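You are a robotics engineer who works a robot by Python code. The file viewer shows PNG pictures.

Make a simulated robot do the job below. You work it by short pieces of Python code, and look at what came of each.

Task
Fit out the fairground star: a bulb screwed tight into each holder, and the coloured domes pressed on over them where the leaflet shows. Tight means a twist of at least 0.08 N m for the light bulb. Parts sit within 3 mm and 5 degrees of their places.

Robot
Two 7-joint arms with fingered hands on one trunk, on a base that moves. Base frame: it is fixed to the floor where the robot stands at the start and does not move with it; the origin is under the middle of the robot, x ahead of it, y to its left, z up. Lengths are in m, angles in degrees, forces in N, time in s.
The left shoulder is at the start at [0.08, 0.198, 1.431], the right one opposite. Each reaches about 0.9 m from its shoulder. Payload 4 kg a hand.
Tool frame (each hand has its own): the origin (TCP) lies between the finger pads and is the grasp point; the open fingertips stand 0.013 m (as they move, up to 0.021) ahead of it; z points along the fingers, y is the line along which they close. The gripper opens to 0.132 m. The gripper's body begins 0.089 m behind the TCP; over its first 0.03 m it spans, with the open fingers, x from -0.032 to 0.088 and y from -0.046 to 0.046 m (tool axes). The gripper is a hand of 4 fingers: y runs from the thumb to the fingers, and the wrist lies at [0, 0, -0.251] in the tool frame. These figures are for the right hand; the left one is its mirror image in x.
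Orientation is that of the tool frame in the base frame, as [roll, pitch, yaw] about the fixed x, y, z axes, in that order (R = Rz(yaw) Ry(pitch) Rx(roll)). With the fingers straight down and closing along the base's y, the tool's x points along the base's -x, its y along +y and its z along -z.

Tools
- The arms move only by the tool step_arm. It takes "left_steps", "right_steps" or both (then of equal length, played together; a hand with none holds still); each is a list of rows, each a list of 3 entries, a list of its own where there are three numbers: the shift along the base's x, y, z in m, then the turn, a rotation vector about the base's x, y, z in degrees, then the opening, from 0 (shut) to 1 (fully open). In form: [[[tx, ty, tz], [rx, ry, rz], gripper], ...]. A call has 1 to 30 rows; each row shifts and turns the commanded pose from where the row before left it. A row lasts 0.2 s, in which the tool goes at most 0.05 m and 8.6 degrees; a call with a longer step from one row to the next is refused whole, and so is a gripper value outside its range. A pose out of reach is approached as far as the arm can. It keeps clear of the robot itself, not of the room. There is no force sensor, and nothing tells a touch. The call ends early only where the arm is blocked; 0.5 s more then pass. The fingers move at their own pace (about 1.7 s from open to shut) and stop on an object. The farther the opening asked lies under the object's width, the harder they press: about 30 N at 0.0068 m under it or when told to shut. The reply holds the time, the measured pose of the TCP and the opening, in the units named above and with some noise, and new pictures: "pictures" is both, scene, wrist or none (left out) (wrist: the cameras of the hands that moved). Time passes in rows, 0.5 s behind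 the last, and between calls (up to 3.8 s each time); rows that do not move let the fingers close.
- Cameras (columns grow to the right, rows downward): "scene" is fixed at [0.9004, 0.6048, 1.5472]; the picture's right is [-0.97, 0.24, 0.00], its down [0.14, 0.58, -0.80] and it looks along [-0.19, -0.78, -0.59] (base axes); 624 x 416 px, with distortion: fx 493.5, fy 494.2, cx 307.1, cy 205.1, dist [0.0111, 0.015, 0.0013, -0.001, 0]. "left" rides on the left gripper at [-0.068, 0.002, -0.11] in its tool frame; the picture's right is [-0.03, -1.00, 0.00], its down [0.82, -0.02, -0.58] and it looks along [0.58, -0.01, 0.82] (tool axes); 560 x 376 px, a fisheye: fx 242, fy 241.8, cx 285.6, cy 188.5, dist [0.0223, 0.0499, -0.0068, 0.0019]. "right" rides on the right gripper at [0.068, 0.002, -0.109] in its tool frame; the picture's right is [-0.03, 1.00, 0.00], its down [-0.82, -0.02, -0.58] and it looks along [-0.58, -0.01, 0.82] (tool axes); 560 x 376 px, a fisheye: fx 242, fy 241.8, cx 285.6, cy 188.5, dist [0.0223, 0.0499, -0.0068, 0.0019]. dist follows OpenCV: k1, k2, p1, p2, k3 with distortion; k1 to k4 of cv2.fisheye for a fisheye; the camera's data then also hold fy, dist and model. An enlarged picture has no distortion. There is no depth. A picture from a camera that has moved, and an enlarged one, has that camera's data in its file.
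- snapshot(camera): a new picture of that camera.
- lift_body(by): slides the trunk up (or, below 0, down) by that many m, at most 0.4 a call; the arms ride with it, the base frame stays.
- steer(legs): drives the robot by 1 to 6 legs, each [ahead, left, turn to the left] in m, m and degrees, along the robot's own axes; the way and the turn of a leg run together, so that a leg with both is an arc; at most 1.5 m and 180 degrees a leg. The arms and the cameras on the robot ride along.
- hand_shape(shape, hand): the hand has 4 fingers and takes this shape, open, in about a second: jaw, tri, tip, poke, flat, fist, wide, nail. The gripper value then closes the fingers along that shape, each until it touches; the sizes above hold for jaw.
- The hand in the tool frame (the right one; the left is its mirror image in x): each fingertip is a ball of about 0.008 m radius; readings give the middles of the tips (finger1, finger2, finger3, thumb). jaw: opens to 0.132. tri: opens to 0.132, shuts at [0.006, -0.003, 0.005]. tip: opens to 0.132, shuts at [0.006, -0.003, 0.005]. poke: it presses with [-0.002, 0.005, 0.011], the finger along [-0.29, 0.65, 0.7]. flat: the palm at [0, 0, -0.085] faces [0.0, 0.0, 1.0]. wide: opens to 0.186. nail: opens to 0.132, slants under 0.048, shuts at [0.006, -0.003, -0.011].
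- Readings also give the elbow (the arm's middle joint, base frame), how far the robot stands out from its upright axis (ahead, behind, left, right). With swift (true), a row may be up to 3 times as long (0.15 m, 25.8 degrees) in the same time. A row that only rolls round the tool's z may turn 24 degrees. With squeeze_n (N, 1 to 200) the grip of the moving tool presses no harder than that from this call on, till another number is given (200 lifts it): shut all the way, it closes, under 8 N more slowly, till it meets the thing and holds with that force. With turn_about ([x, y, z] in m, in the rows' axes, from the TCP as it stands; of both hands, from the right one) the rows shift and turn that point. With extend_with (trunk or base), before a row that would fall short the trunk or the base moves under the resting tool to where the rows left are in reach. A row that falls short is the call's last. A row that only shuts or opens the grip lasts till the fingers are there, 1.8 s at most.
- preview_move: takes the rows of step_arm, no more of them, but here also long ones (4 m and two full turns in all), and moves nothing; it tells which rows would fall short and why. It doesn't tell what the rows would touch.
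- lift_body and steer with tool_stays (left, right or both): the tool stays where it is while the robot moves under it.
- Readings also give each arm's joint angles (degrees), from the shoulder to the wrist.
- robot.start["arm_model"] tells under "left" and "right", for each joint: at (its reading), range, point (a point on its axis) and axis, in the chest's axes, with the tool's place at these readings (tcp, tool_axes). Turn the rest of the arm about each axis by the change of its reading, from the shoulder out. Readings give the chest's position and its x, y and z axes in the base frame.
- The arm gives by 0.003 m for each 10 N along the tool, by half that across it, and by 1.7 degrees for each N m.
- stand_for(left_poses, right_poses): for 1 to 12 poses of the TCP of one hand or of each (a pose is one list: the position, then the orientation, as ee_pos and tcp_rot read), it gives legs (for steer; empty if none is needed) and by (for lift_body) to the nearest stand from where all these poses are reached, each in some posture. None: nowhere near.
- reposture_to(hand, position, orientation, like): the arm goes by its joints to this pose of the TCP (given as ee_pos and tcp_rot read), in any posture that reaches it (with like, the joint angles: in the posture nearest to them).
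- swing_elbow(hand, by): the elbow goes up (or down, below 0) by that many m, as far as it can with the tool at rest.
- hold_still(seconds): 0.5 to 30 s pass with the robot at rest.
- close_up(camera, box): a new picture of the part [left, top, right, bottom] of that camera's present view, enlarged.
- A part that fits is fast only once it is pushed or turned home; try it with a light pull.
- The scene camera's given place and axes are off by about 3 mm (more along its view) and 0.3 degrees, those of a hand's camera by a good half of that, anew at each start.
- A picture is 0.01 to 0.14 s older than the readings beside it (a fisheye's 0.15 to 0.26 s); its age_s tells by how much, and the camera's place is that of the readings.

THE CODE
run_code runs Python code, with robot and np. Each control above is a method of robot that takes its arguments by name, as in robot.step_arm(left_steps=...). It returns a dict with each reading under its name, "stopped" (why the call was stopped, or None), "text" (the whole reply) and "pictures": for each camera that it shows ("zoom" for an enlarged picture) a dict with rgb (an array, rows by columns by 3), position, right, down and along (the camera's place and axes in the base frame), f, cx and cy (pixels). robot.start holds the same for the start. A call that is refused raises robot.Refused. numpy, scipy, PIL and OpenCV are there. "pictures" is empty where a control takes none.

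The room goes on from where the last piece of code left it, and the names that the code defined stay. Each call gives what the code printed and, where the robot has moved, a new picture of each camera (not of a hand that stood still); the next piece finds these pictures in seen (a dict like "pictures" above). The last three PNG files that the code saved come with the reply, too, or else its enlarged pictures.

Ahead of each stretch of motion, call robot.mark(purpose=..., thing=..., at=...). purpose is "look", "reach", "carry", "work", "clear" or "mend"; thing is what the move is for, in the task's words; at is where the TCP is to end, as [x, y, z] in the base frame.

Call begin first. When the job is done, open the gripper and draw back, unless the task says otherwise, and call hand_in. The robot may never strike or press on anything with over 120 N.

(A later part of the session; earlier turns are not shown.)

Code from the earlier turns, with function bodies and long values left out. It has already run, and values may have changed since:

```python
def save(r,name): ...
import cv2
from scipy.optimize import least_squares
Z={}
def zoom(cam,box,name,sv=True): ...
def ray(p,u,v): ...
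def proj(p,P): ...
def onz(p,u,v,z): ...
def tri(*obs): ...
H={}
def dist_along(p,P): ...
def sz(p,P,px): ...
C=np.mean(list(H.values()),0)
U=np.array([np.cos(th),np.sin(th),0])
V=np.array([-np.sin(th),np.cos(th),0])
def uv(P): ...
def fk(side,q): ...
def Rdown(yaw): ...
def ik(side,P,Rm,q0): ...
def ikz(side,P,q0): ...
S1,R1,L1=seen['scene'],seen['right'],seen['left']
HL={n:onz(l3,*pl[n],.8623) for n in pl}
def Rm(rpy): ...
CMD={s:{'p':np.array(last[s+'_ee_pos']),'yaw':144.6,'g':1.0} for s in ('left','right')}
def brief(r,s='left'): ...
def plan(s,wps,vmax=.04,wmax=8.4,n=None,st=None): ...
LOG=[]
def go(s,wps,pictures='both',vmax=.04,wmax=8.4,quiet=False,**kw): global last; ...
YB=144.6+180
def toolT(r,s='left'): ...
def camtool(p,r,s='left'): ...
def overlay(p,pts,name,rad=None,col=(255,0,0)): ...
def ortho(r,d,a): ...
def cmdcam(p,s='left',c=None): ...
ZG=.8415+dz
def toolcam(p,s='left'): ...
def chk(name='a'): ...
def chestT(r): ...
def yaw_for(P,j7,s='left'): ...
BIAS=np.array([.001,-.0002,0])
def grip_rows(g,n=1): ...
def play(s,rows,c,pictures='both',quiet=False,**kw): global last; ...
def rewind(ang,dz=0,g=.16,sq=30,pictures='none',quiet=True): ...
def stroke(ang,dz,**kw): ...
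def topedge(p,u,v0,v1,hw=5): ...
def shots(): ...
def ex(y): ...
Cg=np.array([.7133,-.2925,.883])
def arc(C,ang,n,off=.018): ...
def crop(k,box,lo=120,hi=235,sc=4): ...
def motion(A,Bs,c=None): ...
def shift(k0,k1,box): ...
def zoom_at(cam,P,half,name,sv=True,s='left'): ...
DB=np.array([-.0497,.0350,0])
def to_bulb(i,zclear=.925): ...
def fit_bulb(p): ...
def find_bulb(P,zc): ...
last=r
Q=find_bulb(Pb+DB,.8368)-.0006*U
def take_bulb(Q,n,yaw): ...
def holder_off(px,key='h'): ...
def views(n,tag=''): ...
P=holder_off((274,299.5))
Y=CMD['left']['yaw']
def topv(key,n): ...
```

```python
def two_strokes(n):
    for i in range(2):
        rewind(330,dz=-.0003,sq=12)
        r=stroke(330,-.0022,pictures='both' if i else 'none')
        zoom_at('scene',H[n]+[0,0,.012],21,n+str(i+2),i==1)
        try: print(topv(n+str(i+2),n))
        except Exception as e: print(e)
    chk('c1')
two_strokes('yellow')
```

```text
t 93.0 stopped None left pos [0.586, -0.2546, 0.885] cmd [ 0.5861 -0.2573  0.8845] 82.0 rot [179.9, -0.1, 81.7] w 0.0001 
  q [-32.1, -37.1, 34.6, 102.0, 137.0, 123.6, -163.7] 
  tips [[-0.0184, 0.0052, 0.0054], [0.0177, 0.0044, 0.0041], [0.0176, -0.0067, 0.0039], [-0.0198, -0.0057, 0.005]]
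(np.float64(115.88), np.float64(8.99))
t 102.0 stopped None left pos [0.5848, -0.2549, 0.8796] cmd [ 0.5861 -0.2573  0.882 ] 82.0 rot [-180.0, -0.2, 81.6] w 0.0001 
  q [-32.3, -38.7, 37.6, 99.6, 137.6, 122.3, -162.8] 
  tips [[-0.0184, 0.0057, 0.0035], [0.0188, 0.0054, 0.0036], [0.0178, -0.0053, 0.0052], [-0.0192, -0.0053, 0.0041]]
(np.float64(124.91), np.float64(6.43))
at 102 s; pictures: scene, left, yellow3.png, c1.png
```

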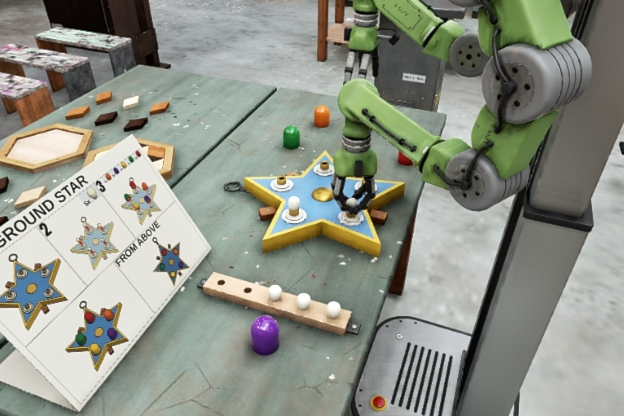

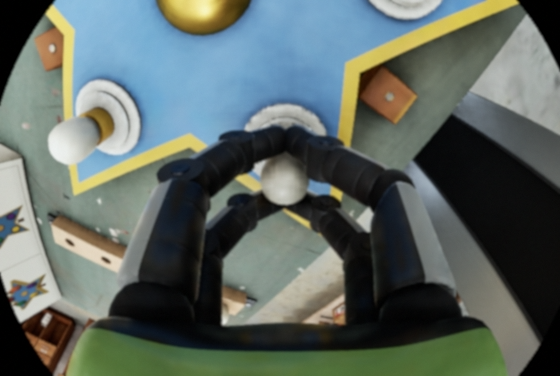

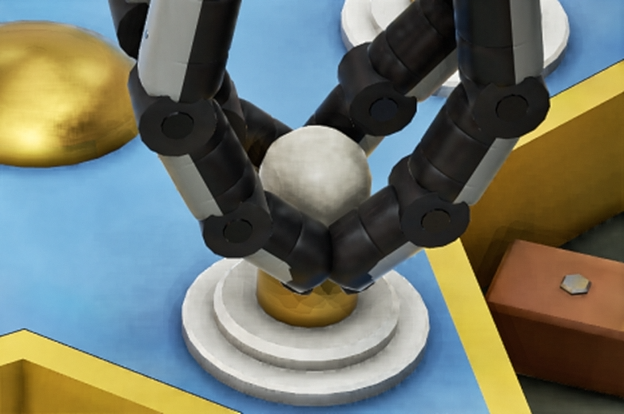

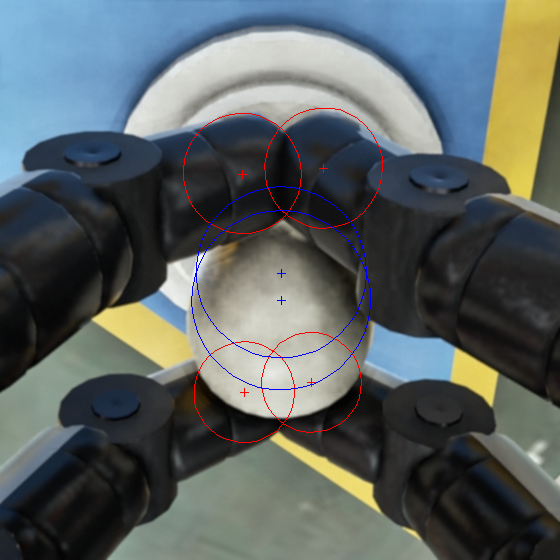

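```python
def to_pinch(C,yaw,off=.0185):
    c=dict(CMD['left']);c['g']=.29;y0=c['yaw'];p0=c['p'];n=int(np.ceil((yaw-y0)/23))
    wps=[]
    for i in range(1,n+1):
        y=y0+(yaw-y0)*i/n;f=np.clip((i-(n-5))/5,0,1)
        wps.append((p0+(C-p0)*i/n+off*f*ex(y),y,.29))
    rows,c=plan('left',wps+[wps[-1]],wmax=23.5,st=c)
    r=play('left',grip_rows(.29)+rows,c,swift=True)
    zoom('left',[250,110,320,180],'pp');return r
def bulb_tool(key,px,z): return onz(toolcam(Z[key]),*px,z)
print('first bulb',bulb_tool('p7',(292,275),.8815-.8771),bulb_tool('p1',(285,279),.8821-.8771),bulb_tool('p5',(284,328),.8816-.8771))
Cy=np.array([P[0],P[1],.8845])
r=to_pinch(Cy,400.)
```

```text
first bulb [-0.01645109 -0.00027171  0.0044    ] [-0.01587421  0.00018532  0.005     ] [-0.01247286  0.00016829  0.0045    ]
t 106.9 stopped None left pos [0.5991, -0.244, 0.886] cmd [ 0.6003 -0.2454  0.8845] 400.0 rot [-179.8, 0.0, 40.1] w 0.0367 
  q [-27.7, -23.9, 9.7, 118.6, 131.9, 131.7, 145.1] 
  tips [[-0.0188, 0.0268, 0.0048], [0.0174, 0.0262, 0.0053], [0.0181, -0.0269, 0.0051], [-0.019, -0.0264, 0.0063]]
at 107 s; pictures: scene, left, pp.png
```

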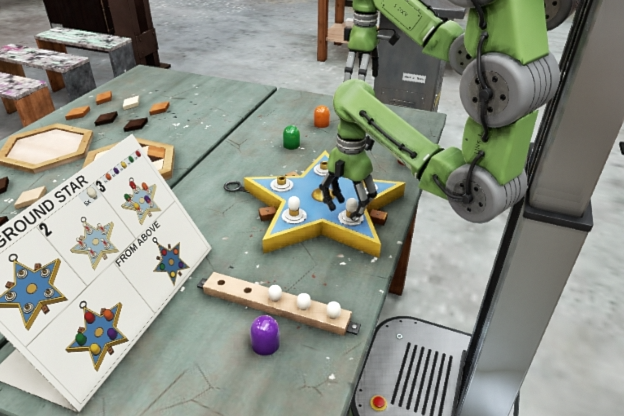

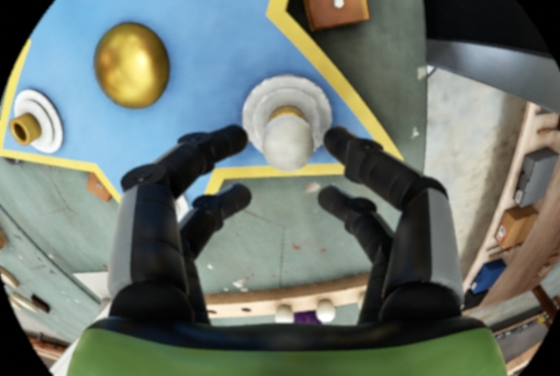

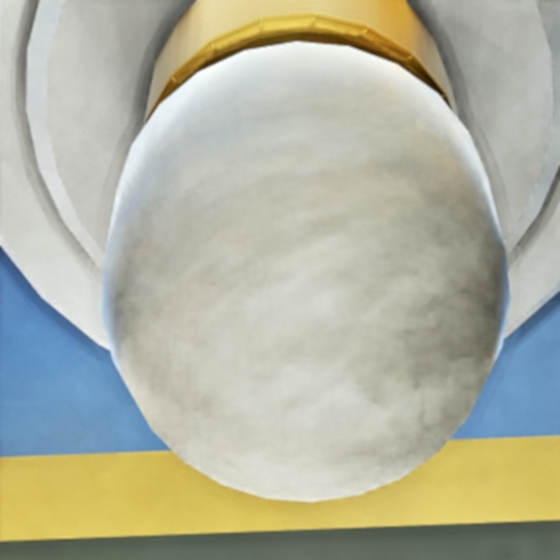

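```python
def pinch_turn(C,ang,n,off=.0195,dz=-.001):
    c=CMD['left'];go('left',[(C+off*ex(c['yaw']),c['yaw'],.22)],pictures='none',quiet=True)
    c=dict(CMD['left']);c['g']=0.
    play('left',grip_rows(0,2),c,squeeze_n=20,pictures='none',quiet=True)
    k=int(np.ceil(ang/8.3));w=arc(C,ang,k,off);w=[(p+[0,0,dz*(i+1)/k],y,g) for i,(p,y,g) in enumerate(w)]
    r=go('left',w+[w[-1]])
    zoom_at('scene',H[n]+[0,0,.012],21,n+'4');zoom('left',[250,110,320,180],'pq')
    try: print(topv(n+'4',n))
    except Exception as e: print(e)
o=bulb_tool('pp',(306,271),.007);print(o)
Cy2=Cy+Rdown(400.)@np.array([.0005,o[1]*.8,0])-[0,0,.0005]
pinch_turn(Cy2,135,'yellow')
```

```text
[-0.01559019 -0.00126239  0.007     ]
t 112.3 stopped None left pos [0.582, -0.2702, 0.8849] cmd [ 0.5842 -0.2756  0.883 ] 265.0 rot [-180.0, 0.2, -94.6] w 0.0122 
  q [-34.2, -26.9, 21.9, 108.0, 133.0, 129.6, 18.2] 
  tips [[-0.018, 0.0173, 0.0043], [0.0188, 0.0049, 0.004], [0.0181, -0.0043, 0.0046], [-0.0207, -0.0178, 0.0047]]
(np.float64(127.83), np.float64(5.6))
at 112 s; pictures: scene, left, yellow4.png, pq.png
```

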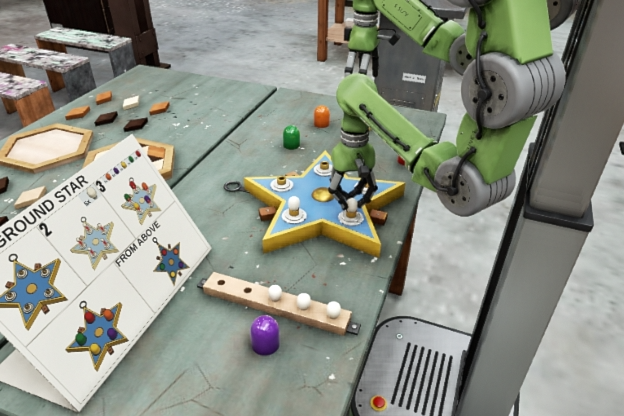

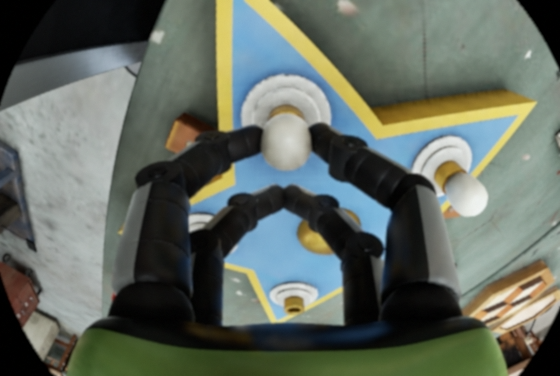

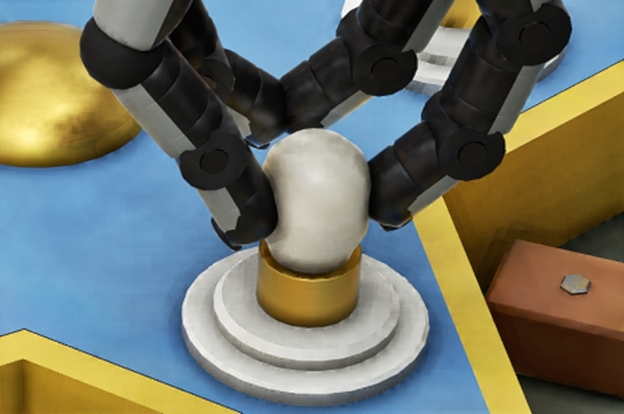

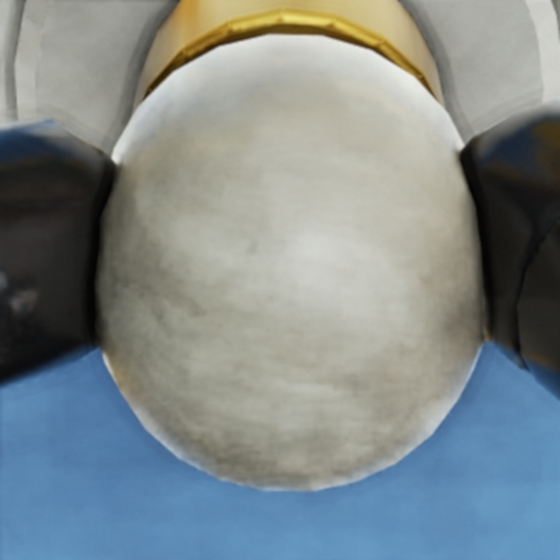

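```python
BX=[[0,130,80,220],[110,20,200,110],[340,0,430,90],[420,90,510,170],[470,30,550,110],[480,230,560,310],[20,220,100,300],[195,0,275,70]]
def release_check():
    A=shots();c=dict(CMD['left']);c['g']=.29
    robot.mark(purpose='clear',thing='bulb',at=[*c['p'][:2],.925])
    r=play('left',grip_rows(.29,2),c,pictures='none',quiet=True)
    x=motion(A,shots());d=Rdown(c['yaw']).T@x[:3]*1e3
    T=-np.degrees(x[5])/1.7+d[1]/.15*.018
    print('tool shift',d.round(2),'wrist twist Nm',round(-np.degrees(x[5])/1.7,3),'about the bulb',round(T,3))
release_check()
```

```text
n 20 shift mm [ 1.04 -4.08 -0.12] turn deg [-0.015 -0.007 -0.042] res mrad 3.847
tool shift [ 3.97 -1.39  0.12] wrist twist Nm 0.025 about the bulb -0.142
at 114 s; pictures: scene, left, 252_zoom.png, 253_zoom.png, 254_zoom.png
```

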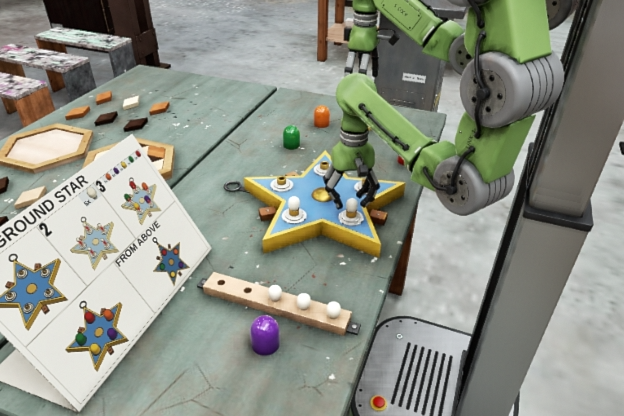

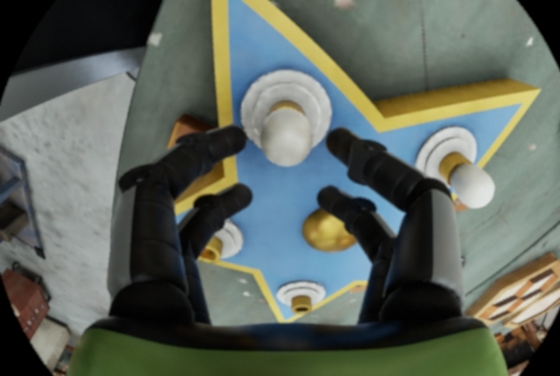

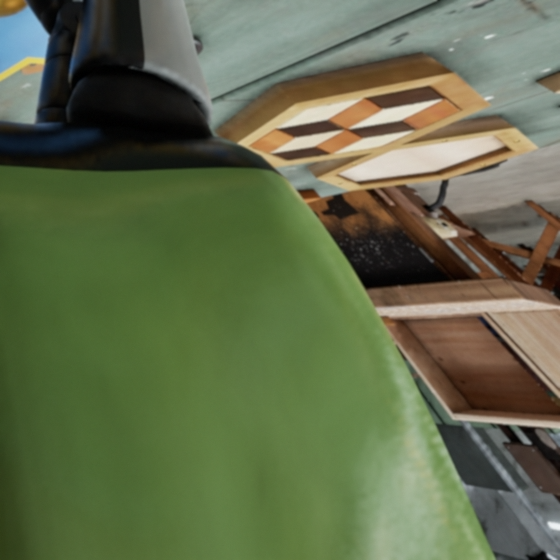

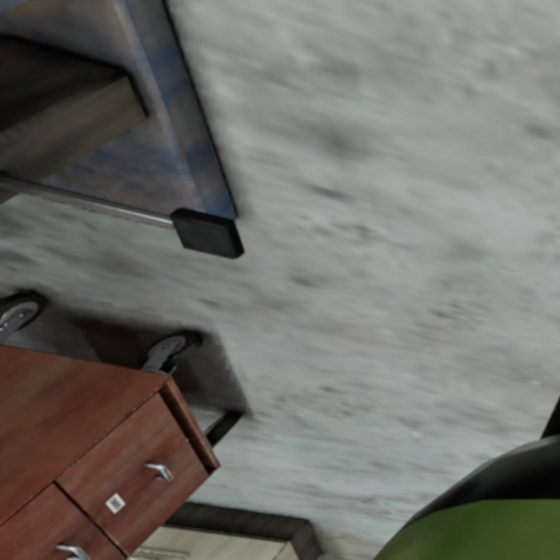

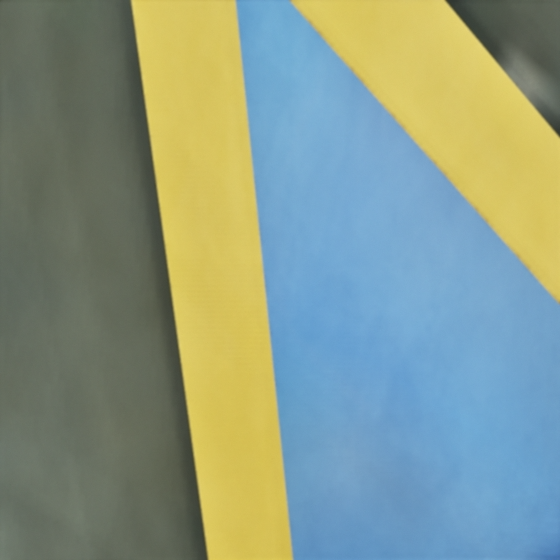

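```python
def motion2(a,b,c=None,show=False):
    c=c or CMD['left']
    ga=cv2.cvtColor(a['rgb'],cv2.COLOR_RGB2GRAY);gb=cv2.cvtColor(b['rgb'],cv2.COLOR_RGB2GRAY)
    m=np.zeros_like(ga);cv2.circle(m,(285,188),283,255,-1);m[115:,100:475]=0;m[305:,55:510]=0;m[:6]=0;m[-6:]=0;m[:,:6]=0;m[:,-6:]=0
    f=cv2.goodFeaturesToTrack(ga,300,.01,5,mask=m)
    g,st,er=cv2.calcOpticalFlowPyrLK(ga,gb,f,None,winSize=(15,15),maxLevel=2)
    h,st2,_=cv2.calcOpticalFlowPyrLK(gb,ga,g,None,winSize=(15,15),maxLevel=2)
    ca=cmdcam(a,c=c);rowsA=[];rhs=[]
    for x,y,z_ in zip(f[:,0],g[:,0],h[:,0]):
        if np.linalg.norm(x-z_)>.15: continue
        o,d0=ray(ca,*x);d1=ray(ca,*y)[1]
        if d0[2]>-.05: dist=3
        else:
            P=o+d0*(.842-o[2])/d0[2]
            if np.linalg.norm((P-C)[:2])<.225: dist=np.linalg.norm(P-o)
            else:
                P=o+d0*(.8-o[2])/d0[2];dist=np.linalg.norm(P-o) if (.49<P@U<1.7 and -.6<P@V<.8) else min(-o[2]/d0[2],2.5)
        P=o+d0*dist-c['p'];Pr=np.eye(3)-np.outer(d0,d0)
        sk=np.array([[0,-P[2],P[1]],[P[2],0,-P[0]],[-P[1],P[0],0]])
        rowsA.append(np.hstack([-Pr,Pr@sk])/dist);rhs.append(d1-d0)
    Aa=np.vstack(rowsA);bb=np.concatenate(rhs)
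    s_=least_squares(lambda x:(Aa@x-bb)*1e3,np.linalg.lstsq(Aa,bb,rcond=None)[0],loss='cauchy',f_scale=.4)
    x=s_.x;d=Rdown(c['yaw']).T@x[:3]*1e3
    print('n',len(rhs),'tool shift',d.round(2),'turn',np.degrees(x[3:]).round(3),'res',np.median(abs(s_.fun)).round(2),'twist Nm',round(-np.degrees(x[5])/1.7,3),'about bulb',round(-np.degrees(x[5])/1.7+d[1]/.15*.017,3))
    return x
x=motion2(LOG[-2]['pictures']['left'],seen['left'])
for i,rr in enumerate(LOG):
    if rr['t'] in (63.9,65.4,58.5,60.5): print(i,rr['t'])
ia=[i for i,rr in enumerate(LOG) if rr['t']==63.9][0]
x=motion2(LOG[ia]['pictures']['left'],LOG[ia+1]['pictures']['left'],{'p':np.array([.6955,-.2954,.883]),'yaw':189.4})
print(LOG[-2]['left_tcp_rot'],LOG[-1]['left_tcp_rot'],LOG[-2]['left_ee_pos'],LOG[-1]['left_ee_pos'],LOG[-2]['left_joint angles'],LOG[-1]['left_joint angles'])
zoom('left',[250,110,320,180],'pr');zoom_at('scene',H['yellow']+[0,0,.012],21,'y5');print(topv('y5','yellow'))
```

```text
n 36 tool shift [1.55 1.09 0.91] turn [ 0.032  0.041 -2.388] res 0.87 twist Nm 1.405 about bulb 1.529
18 58.5
19 60.5
21 63.9
22 65.4
n 180 tool shift [ 3.04  0.55 -0.34] turn [ 0.069  0.11  -0.31 ] res 0.62 twist Nm 0.182 about bulb 0.244
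[-180.0, 0.2, -94.6] [180.0, 0.1, -95.0] [0.582, -0.2702, 0.8849] [0.5843, -0.2744, 0.8836] [-34.2, -26.9, 21.9, 108.0, 133.0, 129.6, 18.2] [-34.2, -26.7, 21.8, 107.9, 133.3, 129.5, 18.0]
(np.float64(127.8), np.float64(5.61))
at 114 s; pictures: pr.png, y5.png
```

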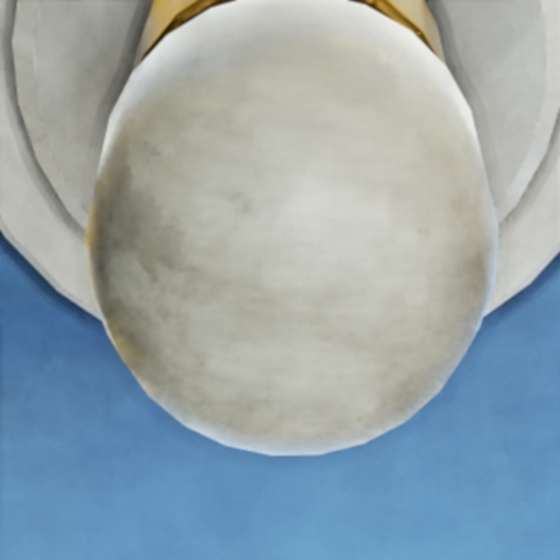

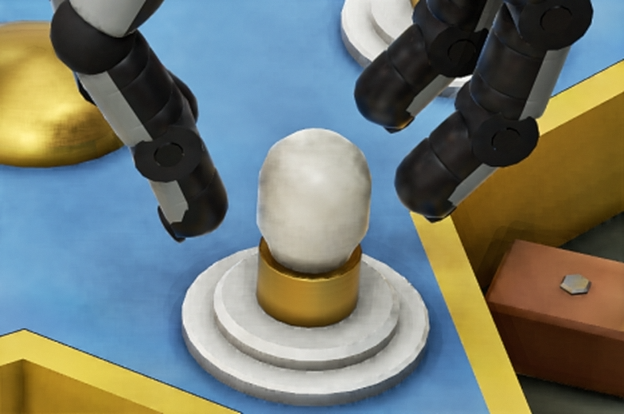

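```python
print(LOG[-2]['pictures']['left']['age_s'])
def to_bulb(i,P,zclear=.925):
    c=CMD['left']
    robot.mark(purpose='reach',thing='bulb',at=[P[0],P[1],ZG])
    y1=c['yaw']+.85*(YB-c['yaw'])
    mid=c['p']+.9*(P-c['p']);mid[2]=zclear
    r=go('left',[([*c['p'][:2],zclear],c['yaw'],.29,2),(mid,y1,.29),([P[0],P[1],.897],YB,.29,2),([P[0],P[1],.895],YB,.29),([P[0],P[1],.895],YB,.29)],pictures='wrist',vmax=.035)
    dz=CMD['left']['p'][2]-r['left_ee_pos'][2]
    Q=find_bulb(P,.8363+np.clip(dz,-.002,.002)*.6)-.0006*U;print('bulb',Q.round(4),'expected',P.round(4));return Q
Q2=Q
Q=to_bulb(2,Q2+DB+[0,.001,0])
```

```text
0.193
t 116.9 stopped None left pos [0.799, -0.0654, 0.8962] cmd [ 0.7985 -0.0686  0.895 ] 324.6 rot [-179.9, 0.0, -35.4] w 0.0392 
  q [30.2, -18.8, 24.4, 98.9, 131.9, 131.6, 11.7] 
  tips [[-0.0183, 0.0269, 0.0052], [0.0192, 0.027, 0.0047], [0.0177, -0.027, 0.0051], [-0.0179, -0.0268, 0.0052]]
px [260.3 310.6]
bulb [ 0.7985 -0.0711  0.8356] expected [ 0.7985 -0.0686  0.8368]
at 117 s; pictures: scene, left, fb.png
```

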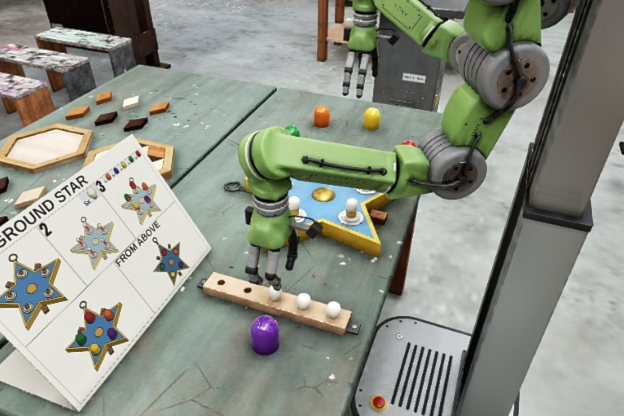

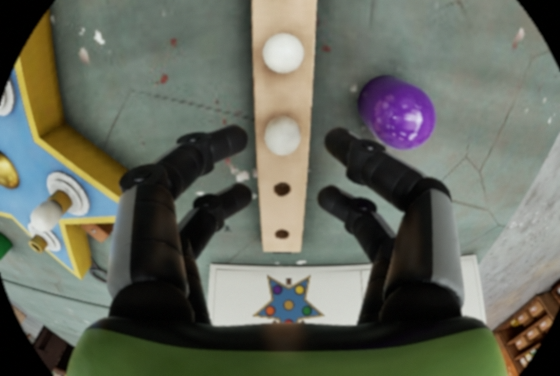

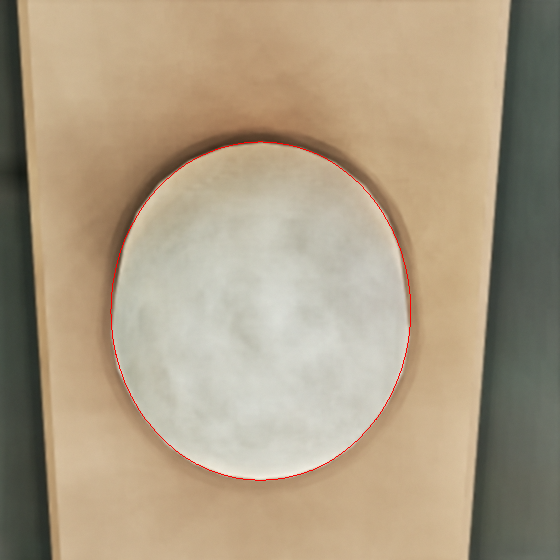

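```python
Q=Q-.0009*U;Q3=Q
Cg_=Cg.copy();Cg=HL['green']+np.array([-.0005,-.003,0])
zg=take_bulb(Q,'purple',395.)
```

```text
t 119.4 stopped None left pos [0.7967, -0.0671, 0.8456] cmd [ 0.7977 -0.0706  0.8428] 324.6 rot [-179.9, -0.1, -35.5] w 0.0 
  q [29.7, -15.7, 17.0, 94.6, 140.3, 117.7, 20.7] 
  tips [[-0.0182, 0.005, 0.0055], [0.0179, 0.0053, 0.0049], [0.0177, -0.0048, 0.0051], [-0.0189, -0.0056, 0.0047]]
t 123.5 stopped None left pos [0.5105, -0.3633, 0.9608] cmd [ 0.5116 -0.3662  0.96  ] 395.0 rot [-179.8, -0.1, 34.8] w 0.0 
  q [-52.1, -12.2, 24.7, 103.3, 112.5, 156.4, 145.0] 
  tips [[-0.0182, 0.005, 0.0055], [0.0179, 0.0053, 0.0049], [0.0177, -0.0048, 0.0051], [-0.0189, -0.0056, 0.0047]]
at 123 s; pictures: scene, left, c0.png, h.png
```

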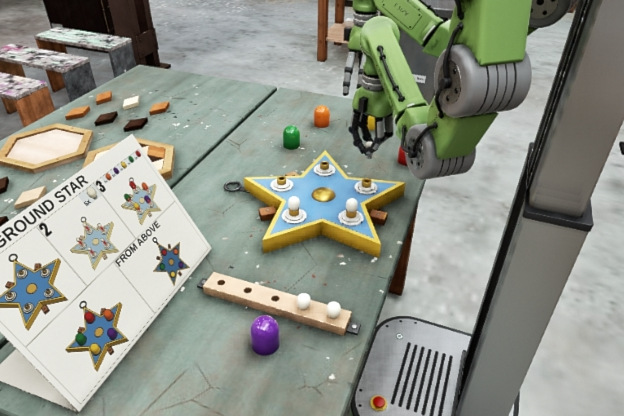

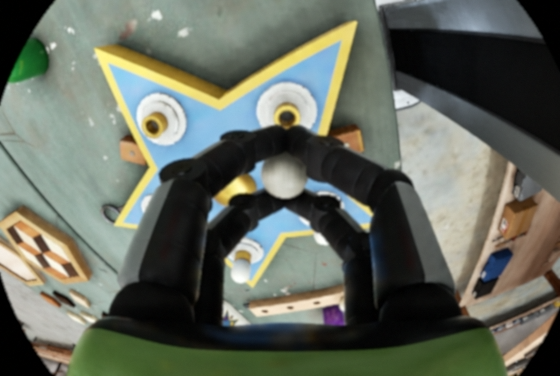

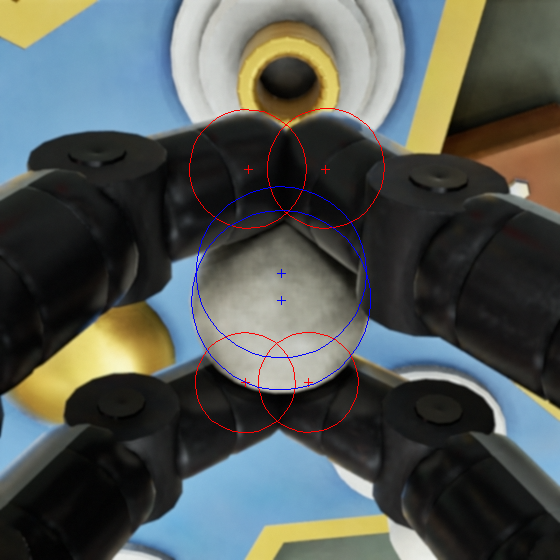

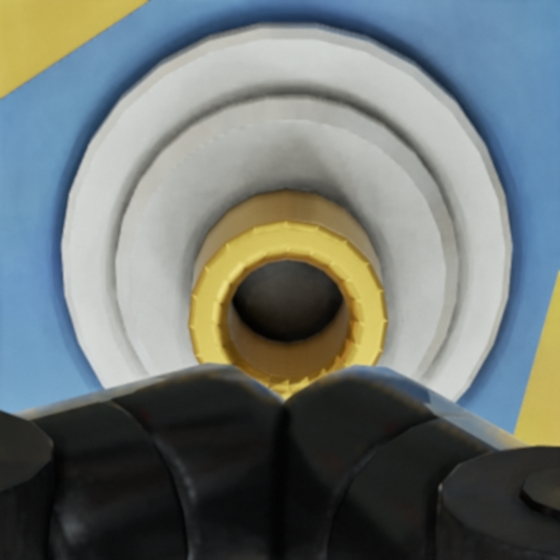

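```python
P=holder_off((288.5,320));Y=CMD['left']['yaw']
r=go('left',[([P[0],P[1],.92],Y,0,2),([P[0],P[1],.902],Y,0,3)])
views('purple');zoom('left',[235,85,335,185],'l14')
```

```text
offset [-0.0004  0.0017 -0.0985]
t 124.7 stopped None left pos [0.5105, -0.3641, 0.9025] cmd [ 0.5111 -0.3645  0.902 ] 395.0 rot [-179.8, -0.2, 34.8] w 0.0 
  q [-52.2, -7.4, 10.6, 103.8, 128.6, 136.4, 161.1] 
  tips [[-0.0182, 0.005, 0.0055], [0.0179, 0.0053, 0.0049], [0.0177, -0.0048, 0.0051], [-0.0189, -0.0056, 0.0047]]
at 125 s; pictures: scene, left, spurple.png, rpurple.png, l14.png
```

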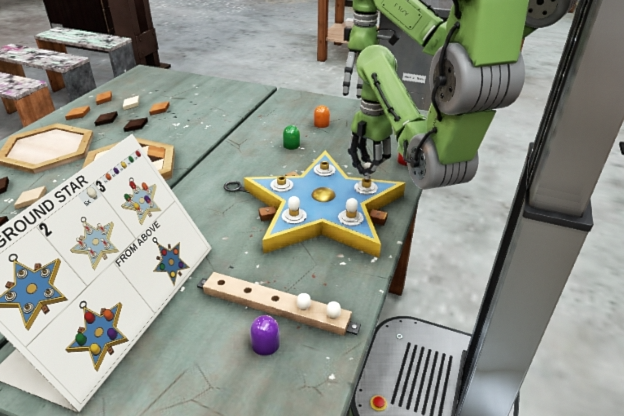

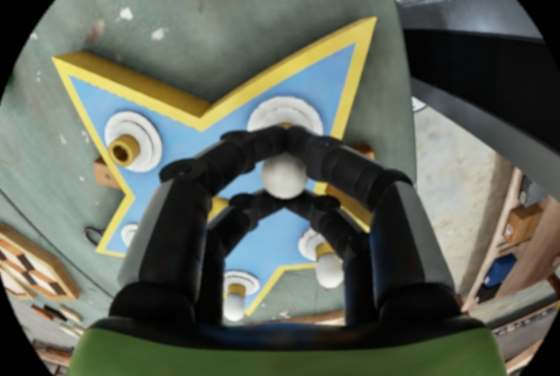

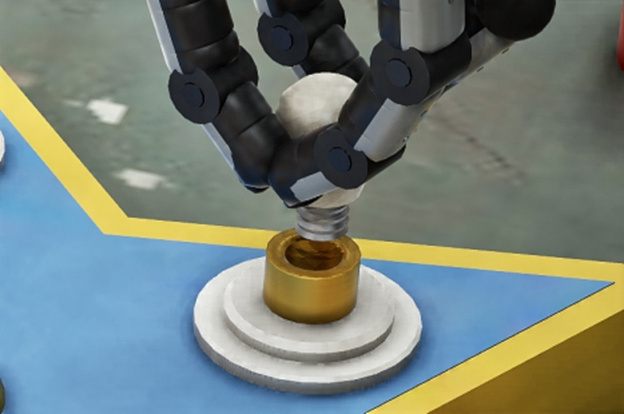

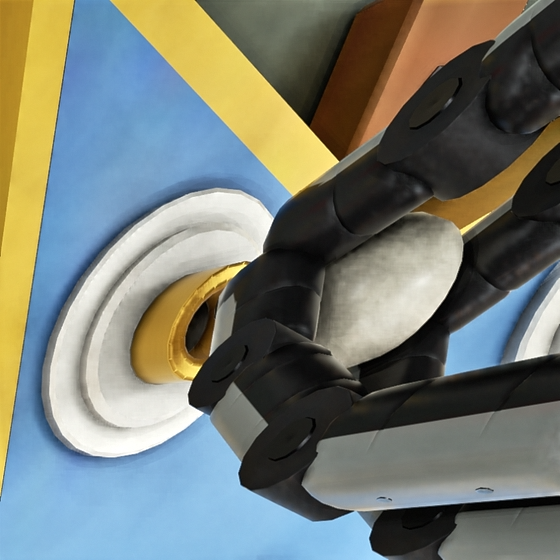

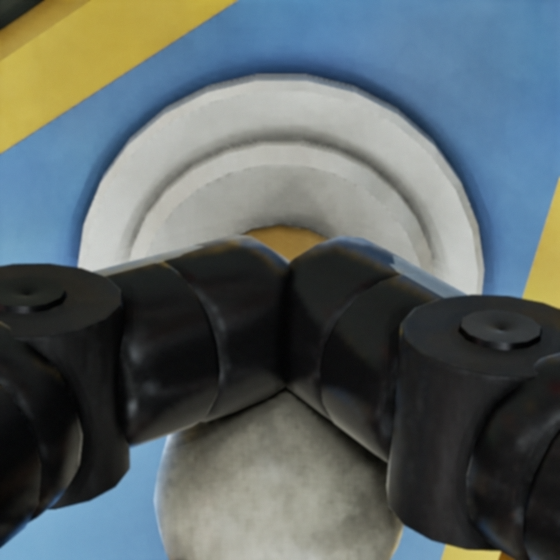

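```python
P=P+.0017*np.array([.97,-.24,0])+.0003*np.array([-.24,-.97,0])
def seat_and_first(n,P,Y,zs,ang=330):
    robot.mark(purpose='work',thing='bulb',at=[P[0],P[1],.883])
    go('left',[([P[0],P[1],CMD['left']['p'][2]-.002],Y,0),([P[0],P[1],zs],Y,0,4)],pictures='none')
    zoom_at('scene',H[n]+[0,0,.012],21,n+'0')
    stroke(ang,-.002)
    zoom_at('scene',H[n]+[0,0,.012],21,n+'1');chk('c1')
    for k in ('s'+n,n+'0',n+'1'):
        try: print(k,topv(k,n))
        except Exception as e: print(k,e)
seat_and_first('purple',P,Y,.8895)
```

```text
t 126.0 stopped None left pos [0.5112, -0.3628, 0.8914] cmd [ 0.5127 -0.3652  0.8895] 395.0 rot [-179.9, -0.1, 34.8] w 0.0 
  q [-51.8, -7.0, 9.0, 102.9, 131.1, 132.6, 163.3] 
  tips [[-0.0182, 0.005, 0.0055], [0.0179, 0.0053, 0.0049], [0.0177, -0.0048, 0.0051], [-0.0189, -0.0056, 0.0047]]
t 129.8 stopped None left pos [0.5112, -0.3613, 0.8898] cmd [ 0.5127 -0.3652  0.8875] 65.0 rot [179.9, -0.1, 64.9] w 0.0 
  q [-52.0, -25.2, 44.5, 78.6, 138.3, 121.1, -159.2] 
  tips [[-0.0182, 0.005, 0.0055], [0.0179, 0.0053, 0.0049], [0.0183, -0.0065, 0.0048], [-0.0189, -0.0056, 0.0047]]
spurple (np.float64(72.3), np.float64(24.14))
purple0 (np.float64(109.79), np.float64(13.03))
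purple1 (np.float64(118.38), np.float64(10.49))
at 130 s; pictures: scene, left, purple0.png, purple1.png, c1.png
```

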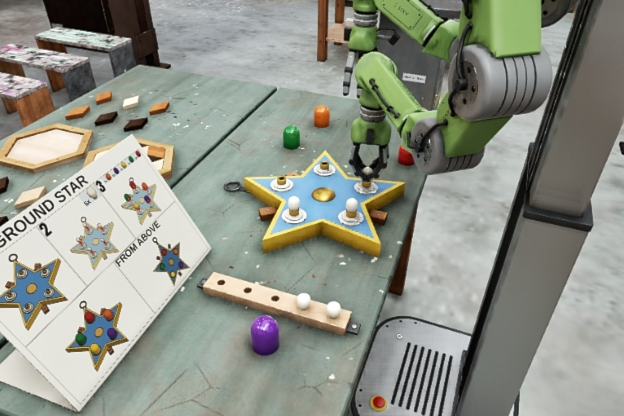

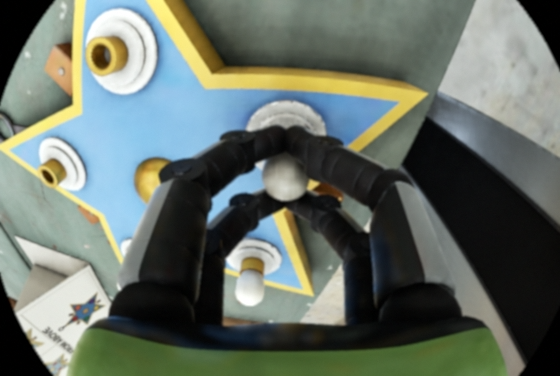

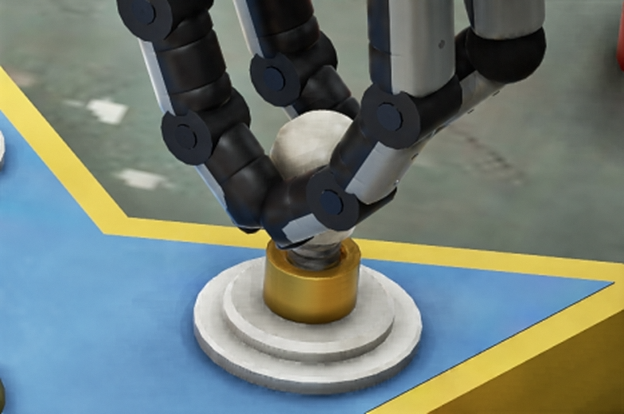

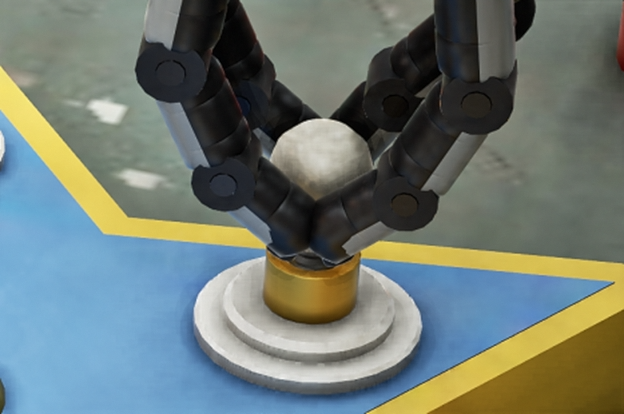

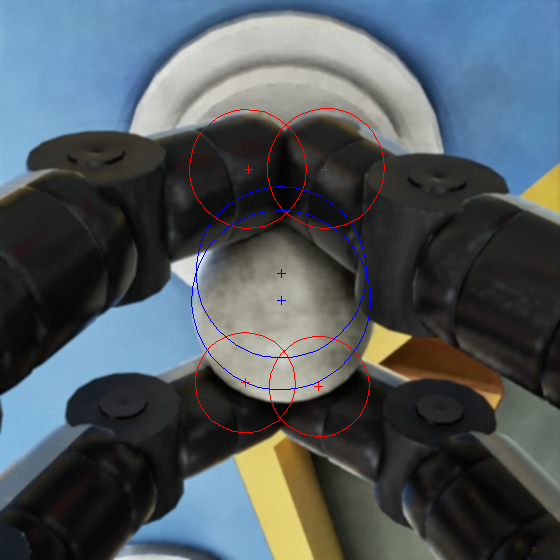

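```python
def two_strokes(n,dz0=0.):
    for i in range(2):
        rewind(330,dz=dz0,sq=12)
        r=stroke(330,-.0022,pictures='none')
        zoom_at('scene',H[n]+[0,0,.012],21,n+str(i+2),i==1)
        try: print(topv(n+str(i+2),n))
        except Exception as e: print(e)
two_strokes('purple')
Cp=np.array([P[0],P[1],.883])
r=to_pinch(Cp,380.,.0195)
```

```text
t 138.8 stopped None left pos [0.5109, -0.3625, 0.8873] cmd [ 0.5127 -0.3652  0.8853] 65.0 rot [-180.0, -0.3, 64.8] w 0.0 
  q [-51.9, -25.4, 45.1, 77.7, 138.6, 120.7, -159.1] 
  tips [[-0.0179, 0.0074, 0.0046], [0.0175, 0.0049, 0.0038], [0.0183, -0.0065, 0.0048], [-0.0188, -0.0039, 0.0052]]
(np.float64(126.79), np.float64(8.0))
t 147.9 stopped None left pos [0.5124, -0.3629, 0.8838] cmd [ 0.5127 -0.3652  0.8831] 65.0 rot [-179.9, 0.1, 64.9] w 0.0 
  q [-51.7, -25.6, 45.2, 77.5, 139.2, 120.0, -158.8] 
  tips [[-0.0183, 0.004, 0.0052], [0.0184, 0.005, 0.0039], [0.0186, -0.0061, 0.0048], [-0.0188, -0.008, 0.0054]]
(np.float64(135.14), np.float64(5.52))
t 152.1 stopped None left pos [0.5297, -0.3568, 0.8855] cmd [ 0.531  -0.3585  0.883 ] 380.0 rot [-179.7, 0.1, 20.1] w 0.0383 
  q [-48.4, -10.9, 14.7, 99.4, 133.2, 129.9, 147.0] 
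  tips [[-0.0174, 0.0269, 0.0044], [0.0181, 0.0274, 0.0049], [0.0182, -0.0267, 0.005], [-0.0184, -0.0272, 0.0049]]
at 152 s; pictures: scene, left, purple3.png, pp.png
```

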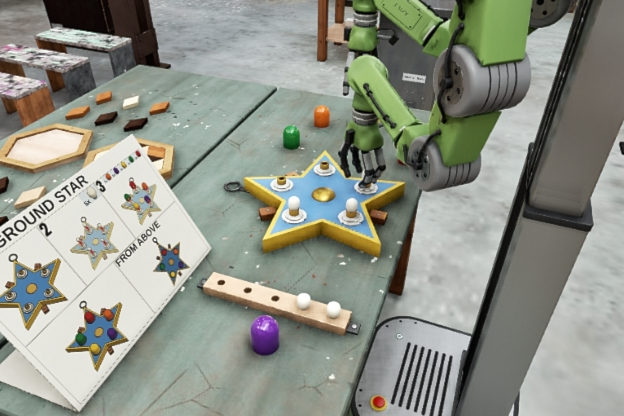

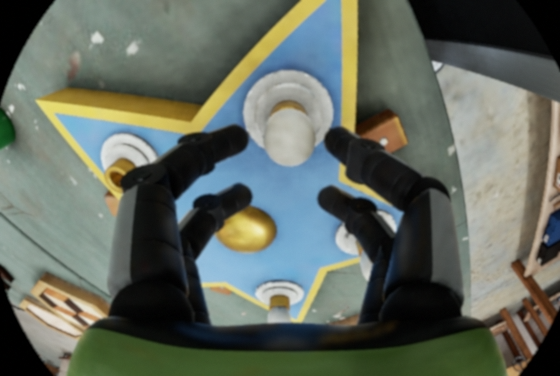

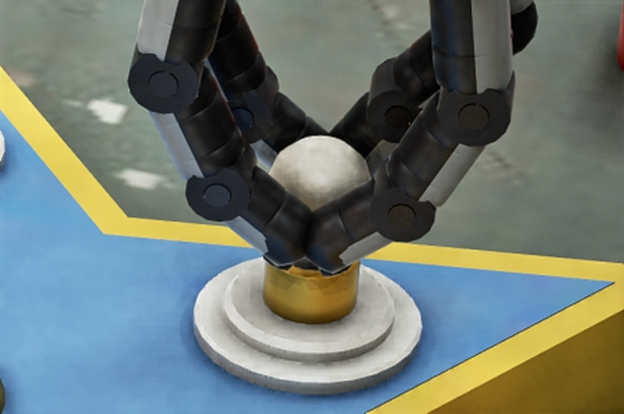

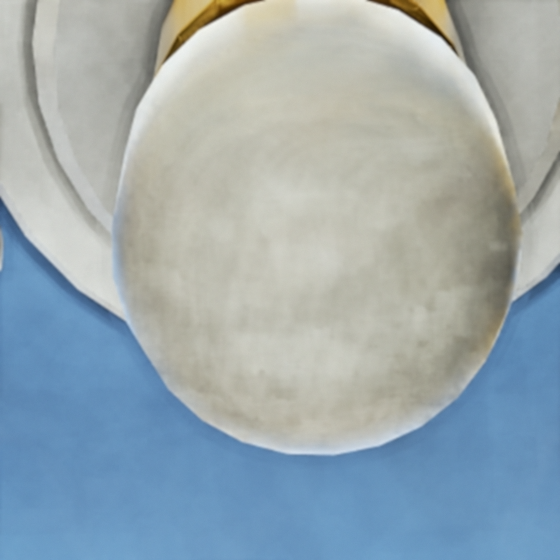

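```python
def pinch_turn(C,ang,n,off=.0195,dz=-.001):
    c=CMD['left'];go('left',[(C+off*ex(c['yaw']),c['yaw'],.22)],pictures='none',quiet=True)
    c=dict(CMD['left']);c['g']=0.
    play('left',grip_rows(0,2),c,squeeze_n=16,pictures='none',quiet=True)
    k=int(np.ceil(ang/8.3));w=arc(C,ang,k,off);w=[(p+[0,0,dz*(i+1)/k],y,g) for i,(p,y,g) in enumerate(w)]
    r=go('left',w+[w[-1],w[-1]])
    zoom_at('scene',H[n]+[0,0,.012],21,n+'4');zoom('left',[250,110,320,180],'pq')
    try: print(topv(n+'4',n))
    except Exception as e: print(e)
o=bulb_tool('pp',(317,224),.0065);print(o)
Cp2=Cp+Rdown(380.)@np.array([(o[0]+.0178)*.7,o[1]*.7,0])
pinch_turn(Cp2,125,'purple')
```

```text
[-0.01924394 -0.00188381  0.0065    ]
t 158.0 stopped None left pos [0.506, -0.3801, 0.8845] cmd [ 0.5063 -0.3831  0.882 ] 255.0 rot [-179.7, 0.0, -104.5] w 0.0151 
  q [-53.2, -12.2, 24.5, 88.8, 135.3, 126.0, 29.7] 
  tips [[-0.0181, 0.0171, 0.0038], [0.0181, 0.0042, 0.0037], [0.0178, -0.0059, 0.0042], [-0.0201, -0.0181, 0.0036]]
(np.float64(138.09), np.float64(4.65))
at 158 s; pictures: scene, left, purple4.png, pq.png
```

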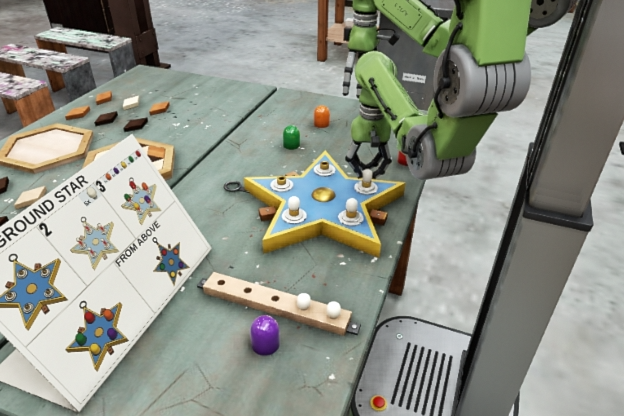

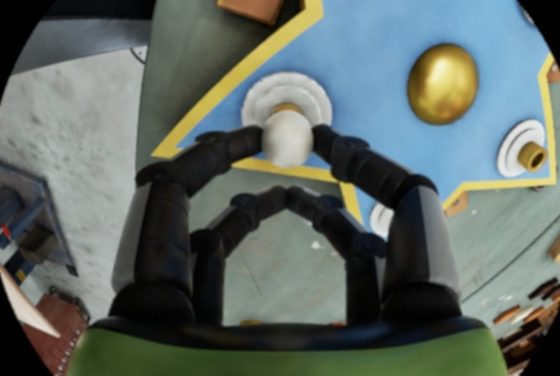

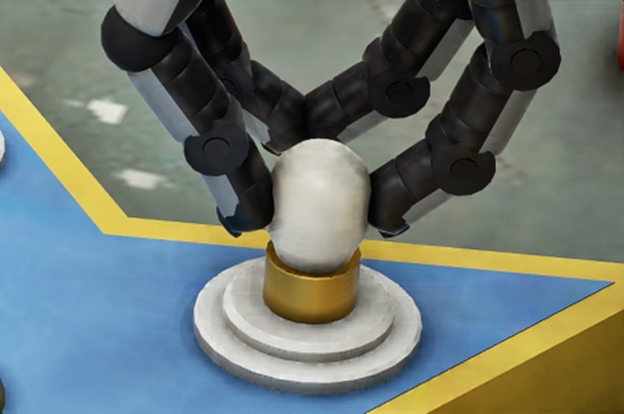

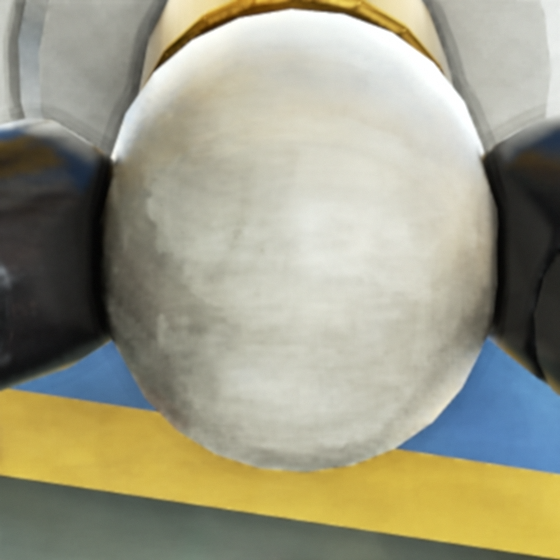

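```python
def release_check():
    a=robot.snapshot(camera='left')['pictures']['left'];r0=last;c=dict(CMD['left']);c['g']=.29
    robot.mark(purpose='clear',thing='bulb',at=[*c['p'][:2],.925])
    r=play('left',grip_rows(.29,2),c,pictures='none',quiet=True)
    b=robot.snapshot(camera='left')['pictures']['left']
    motion2(a,b);print('yaw readings',r0['left_tcp_rot'][2],r['left_tcp_rot'][2],'J7',r0['left_joint angles'][6],r['left_joint angles'][6])
release_check()
```

```text
n 159 tool shift [ 1.01  0.3  -0.21] turn [ 0.017  0.155 -0.572] res 0.49 twist Nm 0.337 about bulb 0.371
yaw readings -104.5 -104.7 J7 29.7 29.4
at 160 s; pictures: scene, left
```

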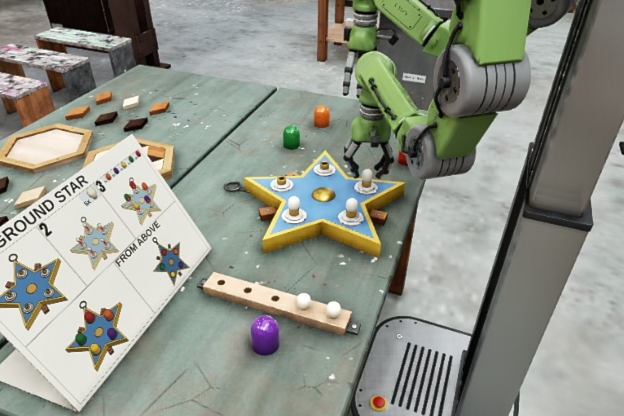

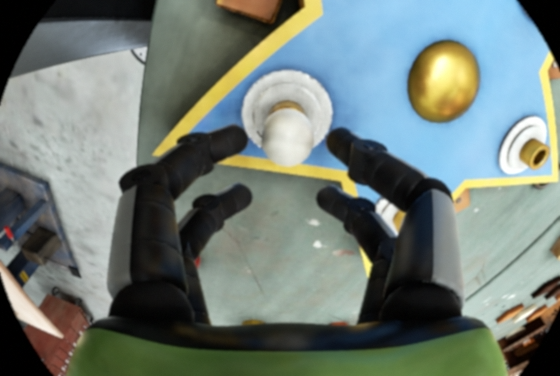

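```python
Q=to_bulb(3,Q3+DB,zclear=.93)
```

```text
t 163.3 stopped None left pos [0.7478, -0.0319, 0.8975] cmd [ 0.748  -0.0356  0.895 ] 324.6 rot [-180.0, -0.2, -35.1] w 0.0403 
  q [36.6, -30.3, 27.9, 105.4, 133.6, 129.0, 7.4] 
  tips [[-0.018, 0.0274, 0.0052], [0.0181, 0.0268, 0.0055], [0.0172, -0.027, 0.0047], [-0.0196, -0.0277, 0.0048]]
px [283.3 315.8]
bulb [ 0.7498 -0.0368  0.8351] expected [ 0.748  -0.0356  0.8356]
at 163 s; pictures: scene, left, fb.png
```

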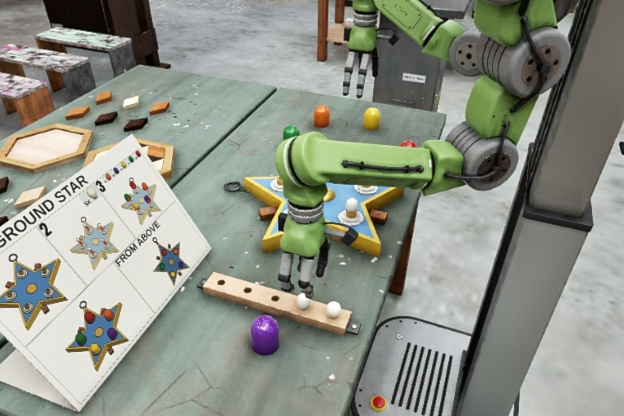

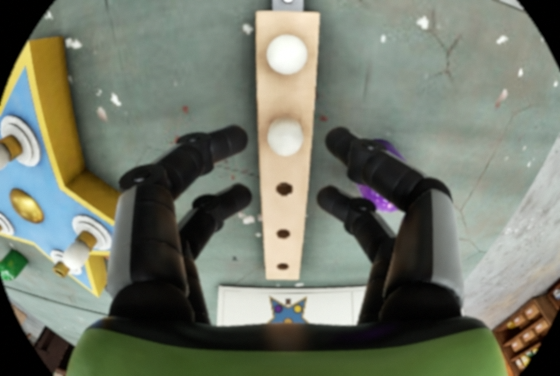

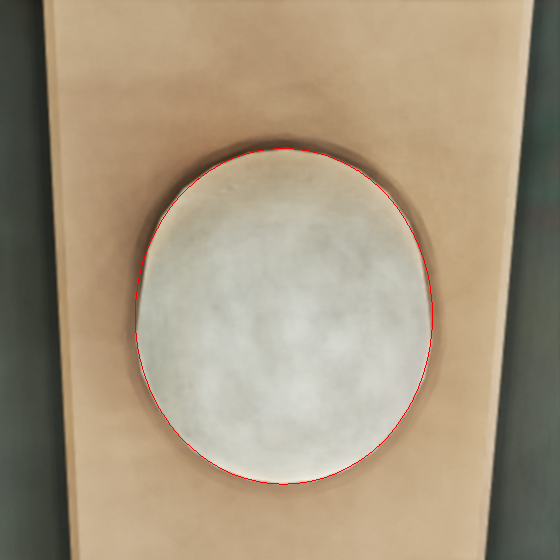

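```python
Q=Q-.0009*U;Q4=Q
zg=take_bulb(Q,'red',416.)
```

```text
t 166.1 stopped None left pos [0.7479, -0.0342, 0.8444] cmd [ 0.7491 -0.0363  0.8428] 324.6 rot [-179.9, -0.2, -35.2] w 0.0001 
  q [36.3, -26.5, 20.4, 100.5, 141.5, 115.6, 15.6] 
  tips [[-0.0187, 0.0064, 0.0045], [0.0172, 0.0056, 0.0042], [0.0183, -0.0047, 0.0051], [-0.0188, -0.0049, 0.0054]]
t 170.2 stopped None left pos [0.7148, -0.4256, 0.9628] cmd [ 0.7154 -0.427   0.96  ] 416.0 rot [-179.8, -0.2, 56.3] w 0.0001 
  q [-25.1, 17.1, 6.2, 89.6, 119.2, 148.6, 146.1] 
  tips [[-0.0187, 0.0064, 0.0045], [0.0177, 0.0051, 0.0049], [0.0183, -0.0047, 0.0051], [-0.0187, -0.0048, 0.0047]]
at 170 s; pictures: scene, left, c0.png, h.png
```

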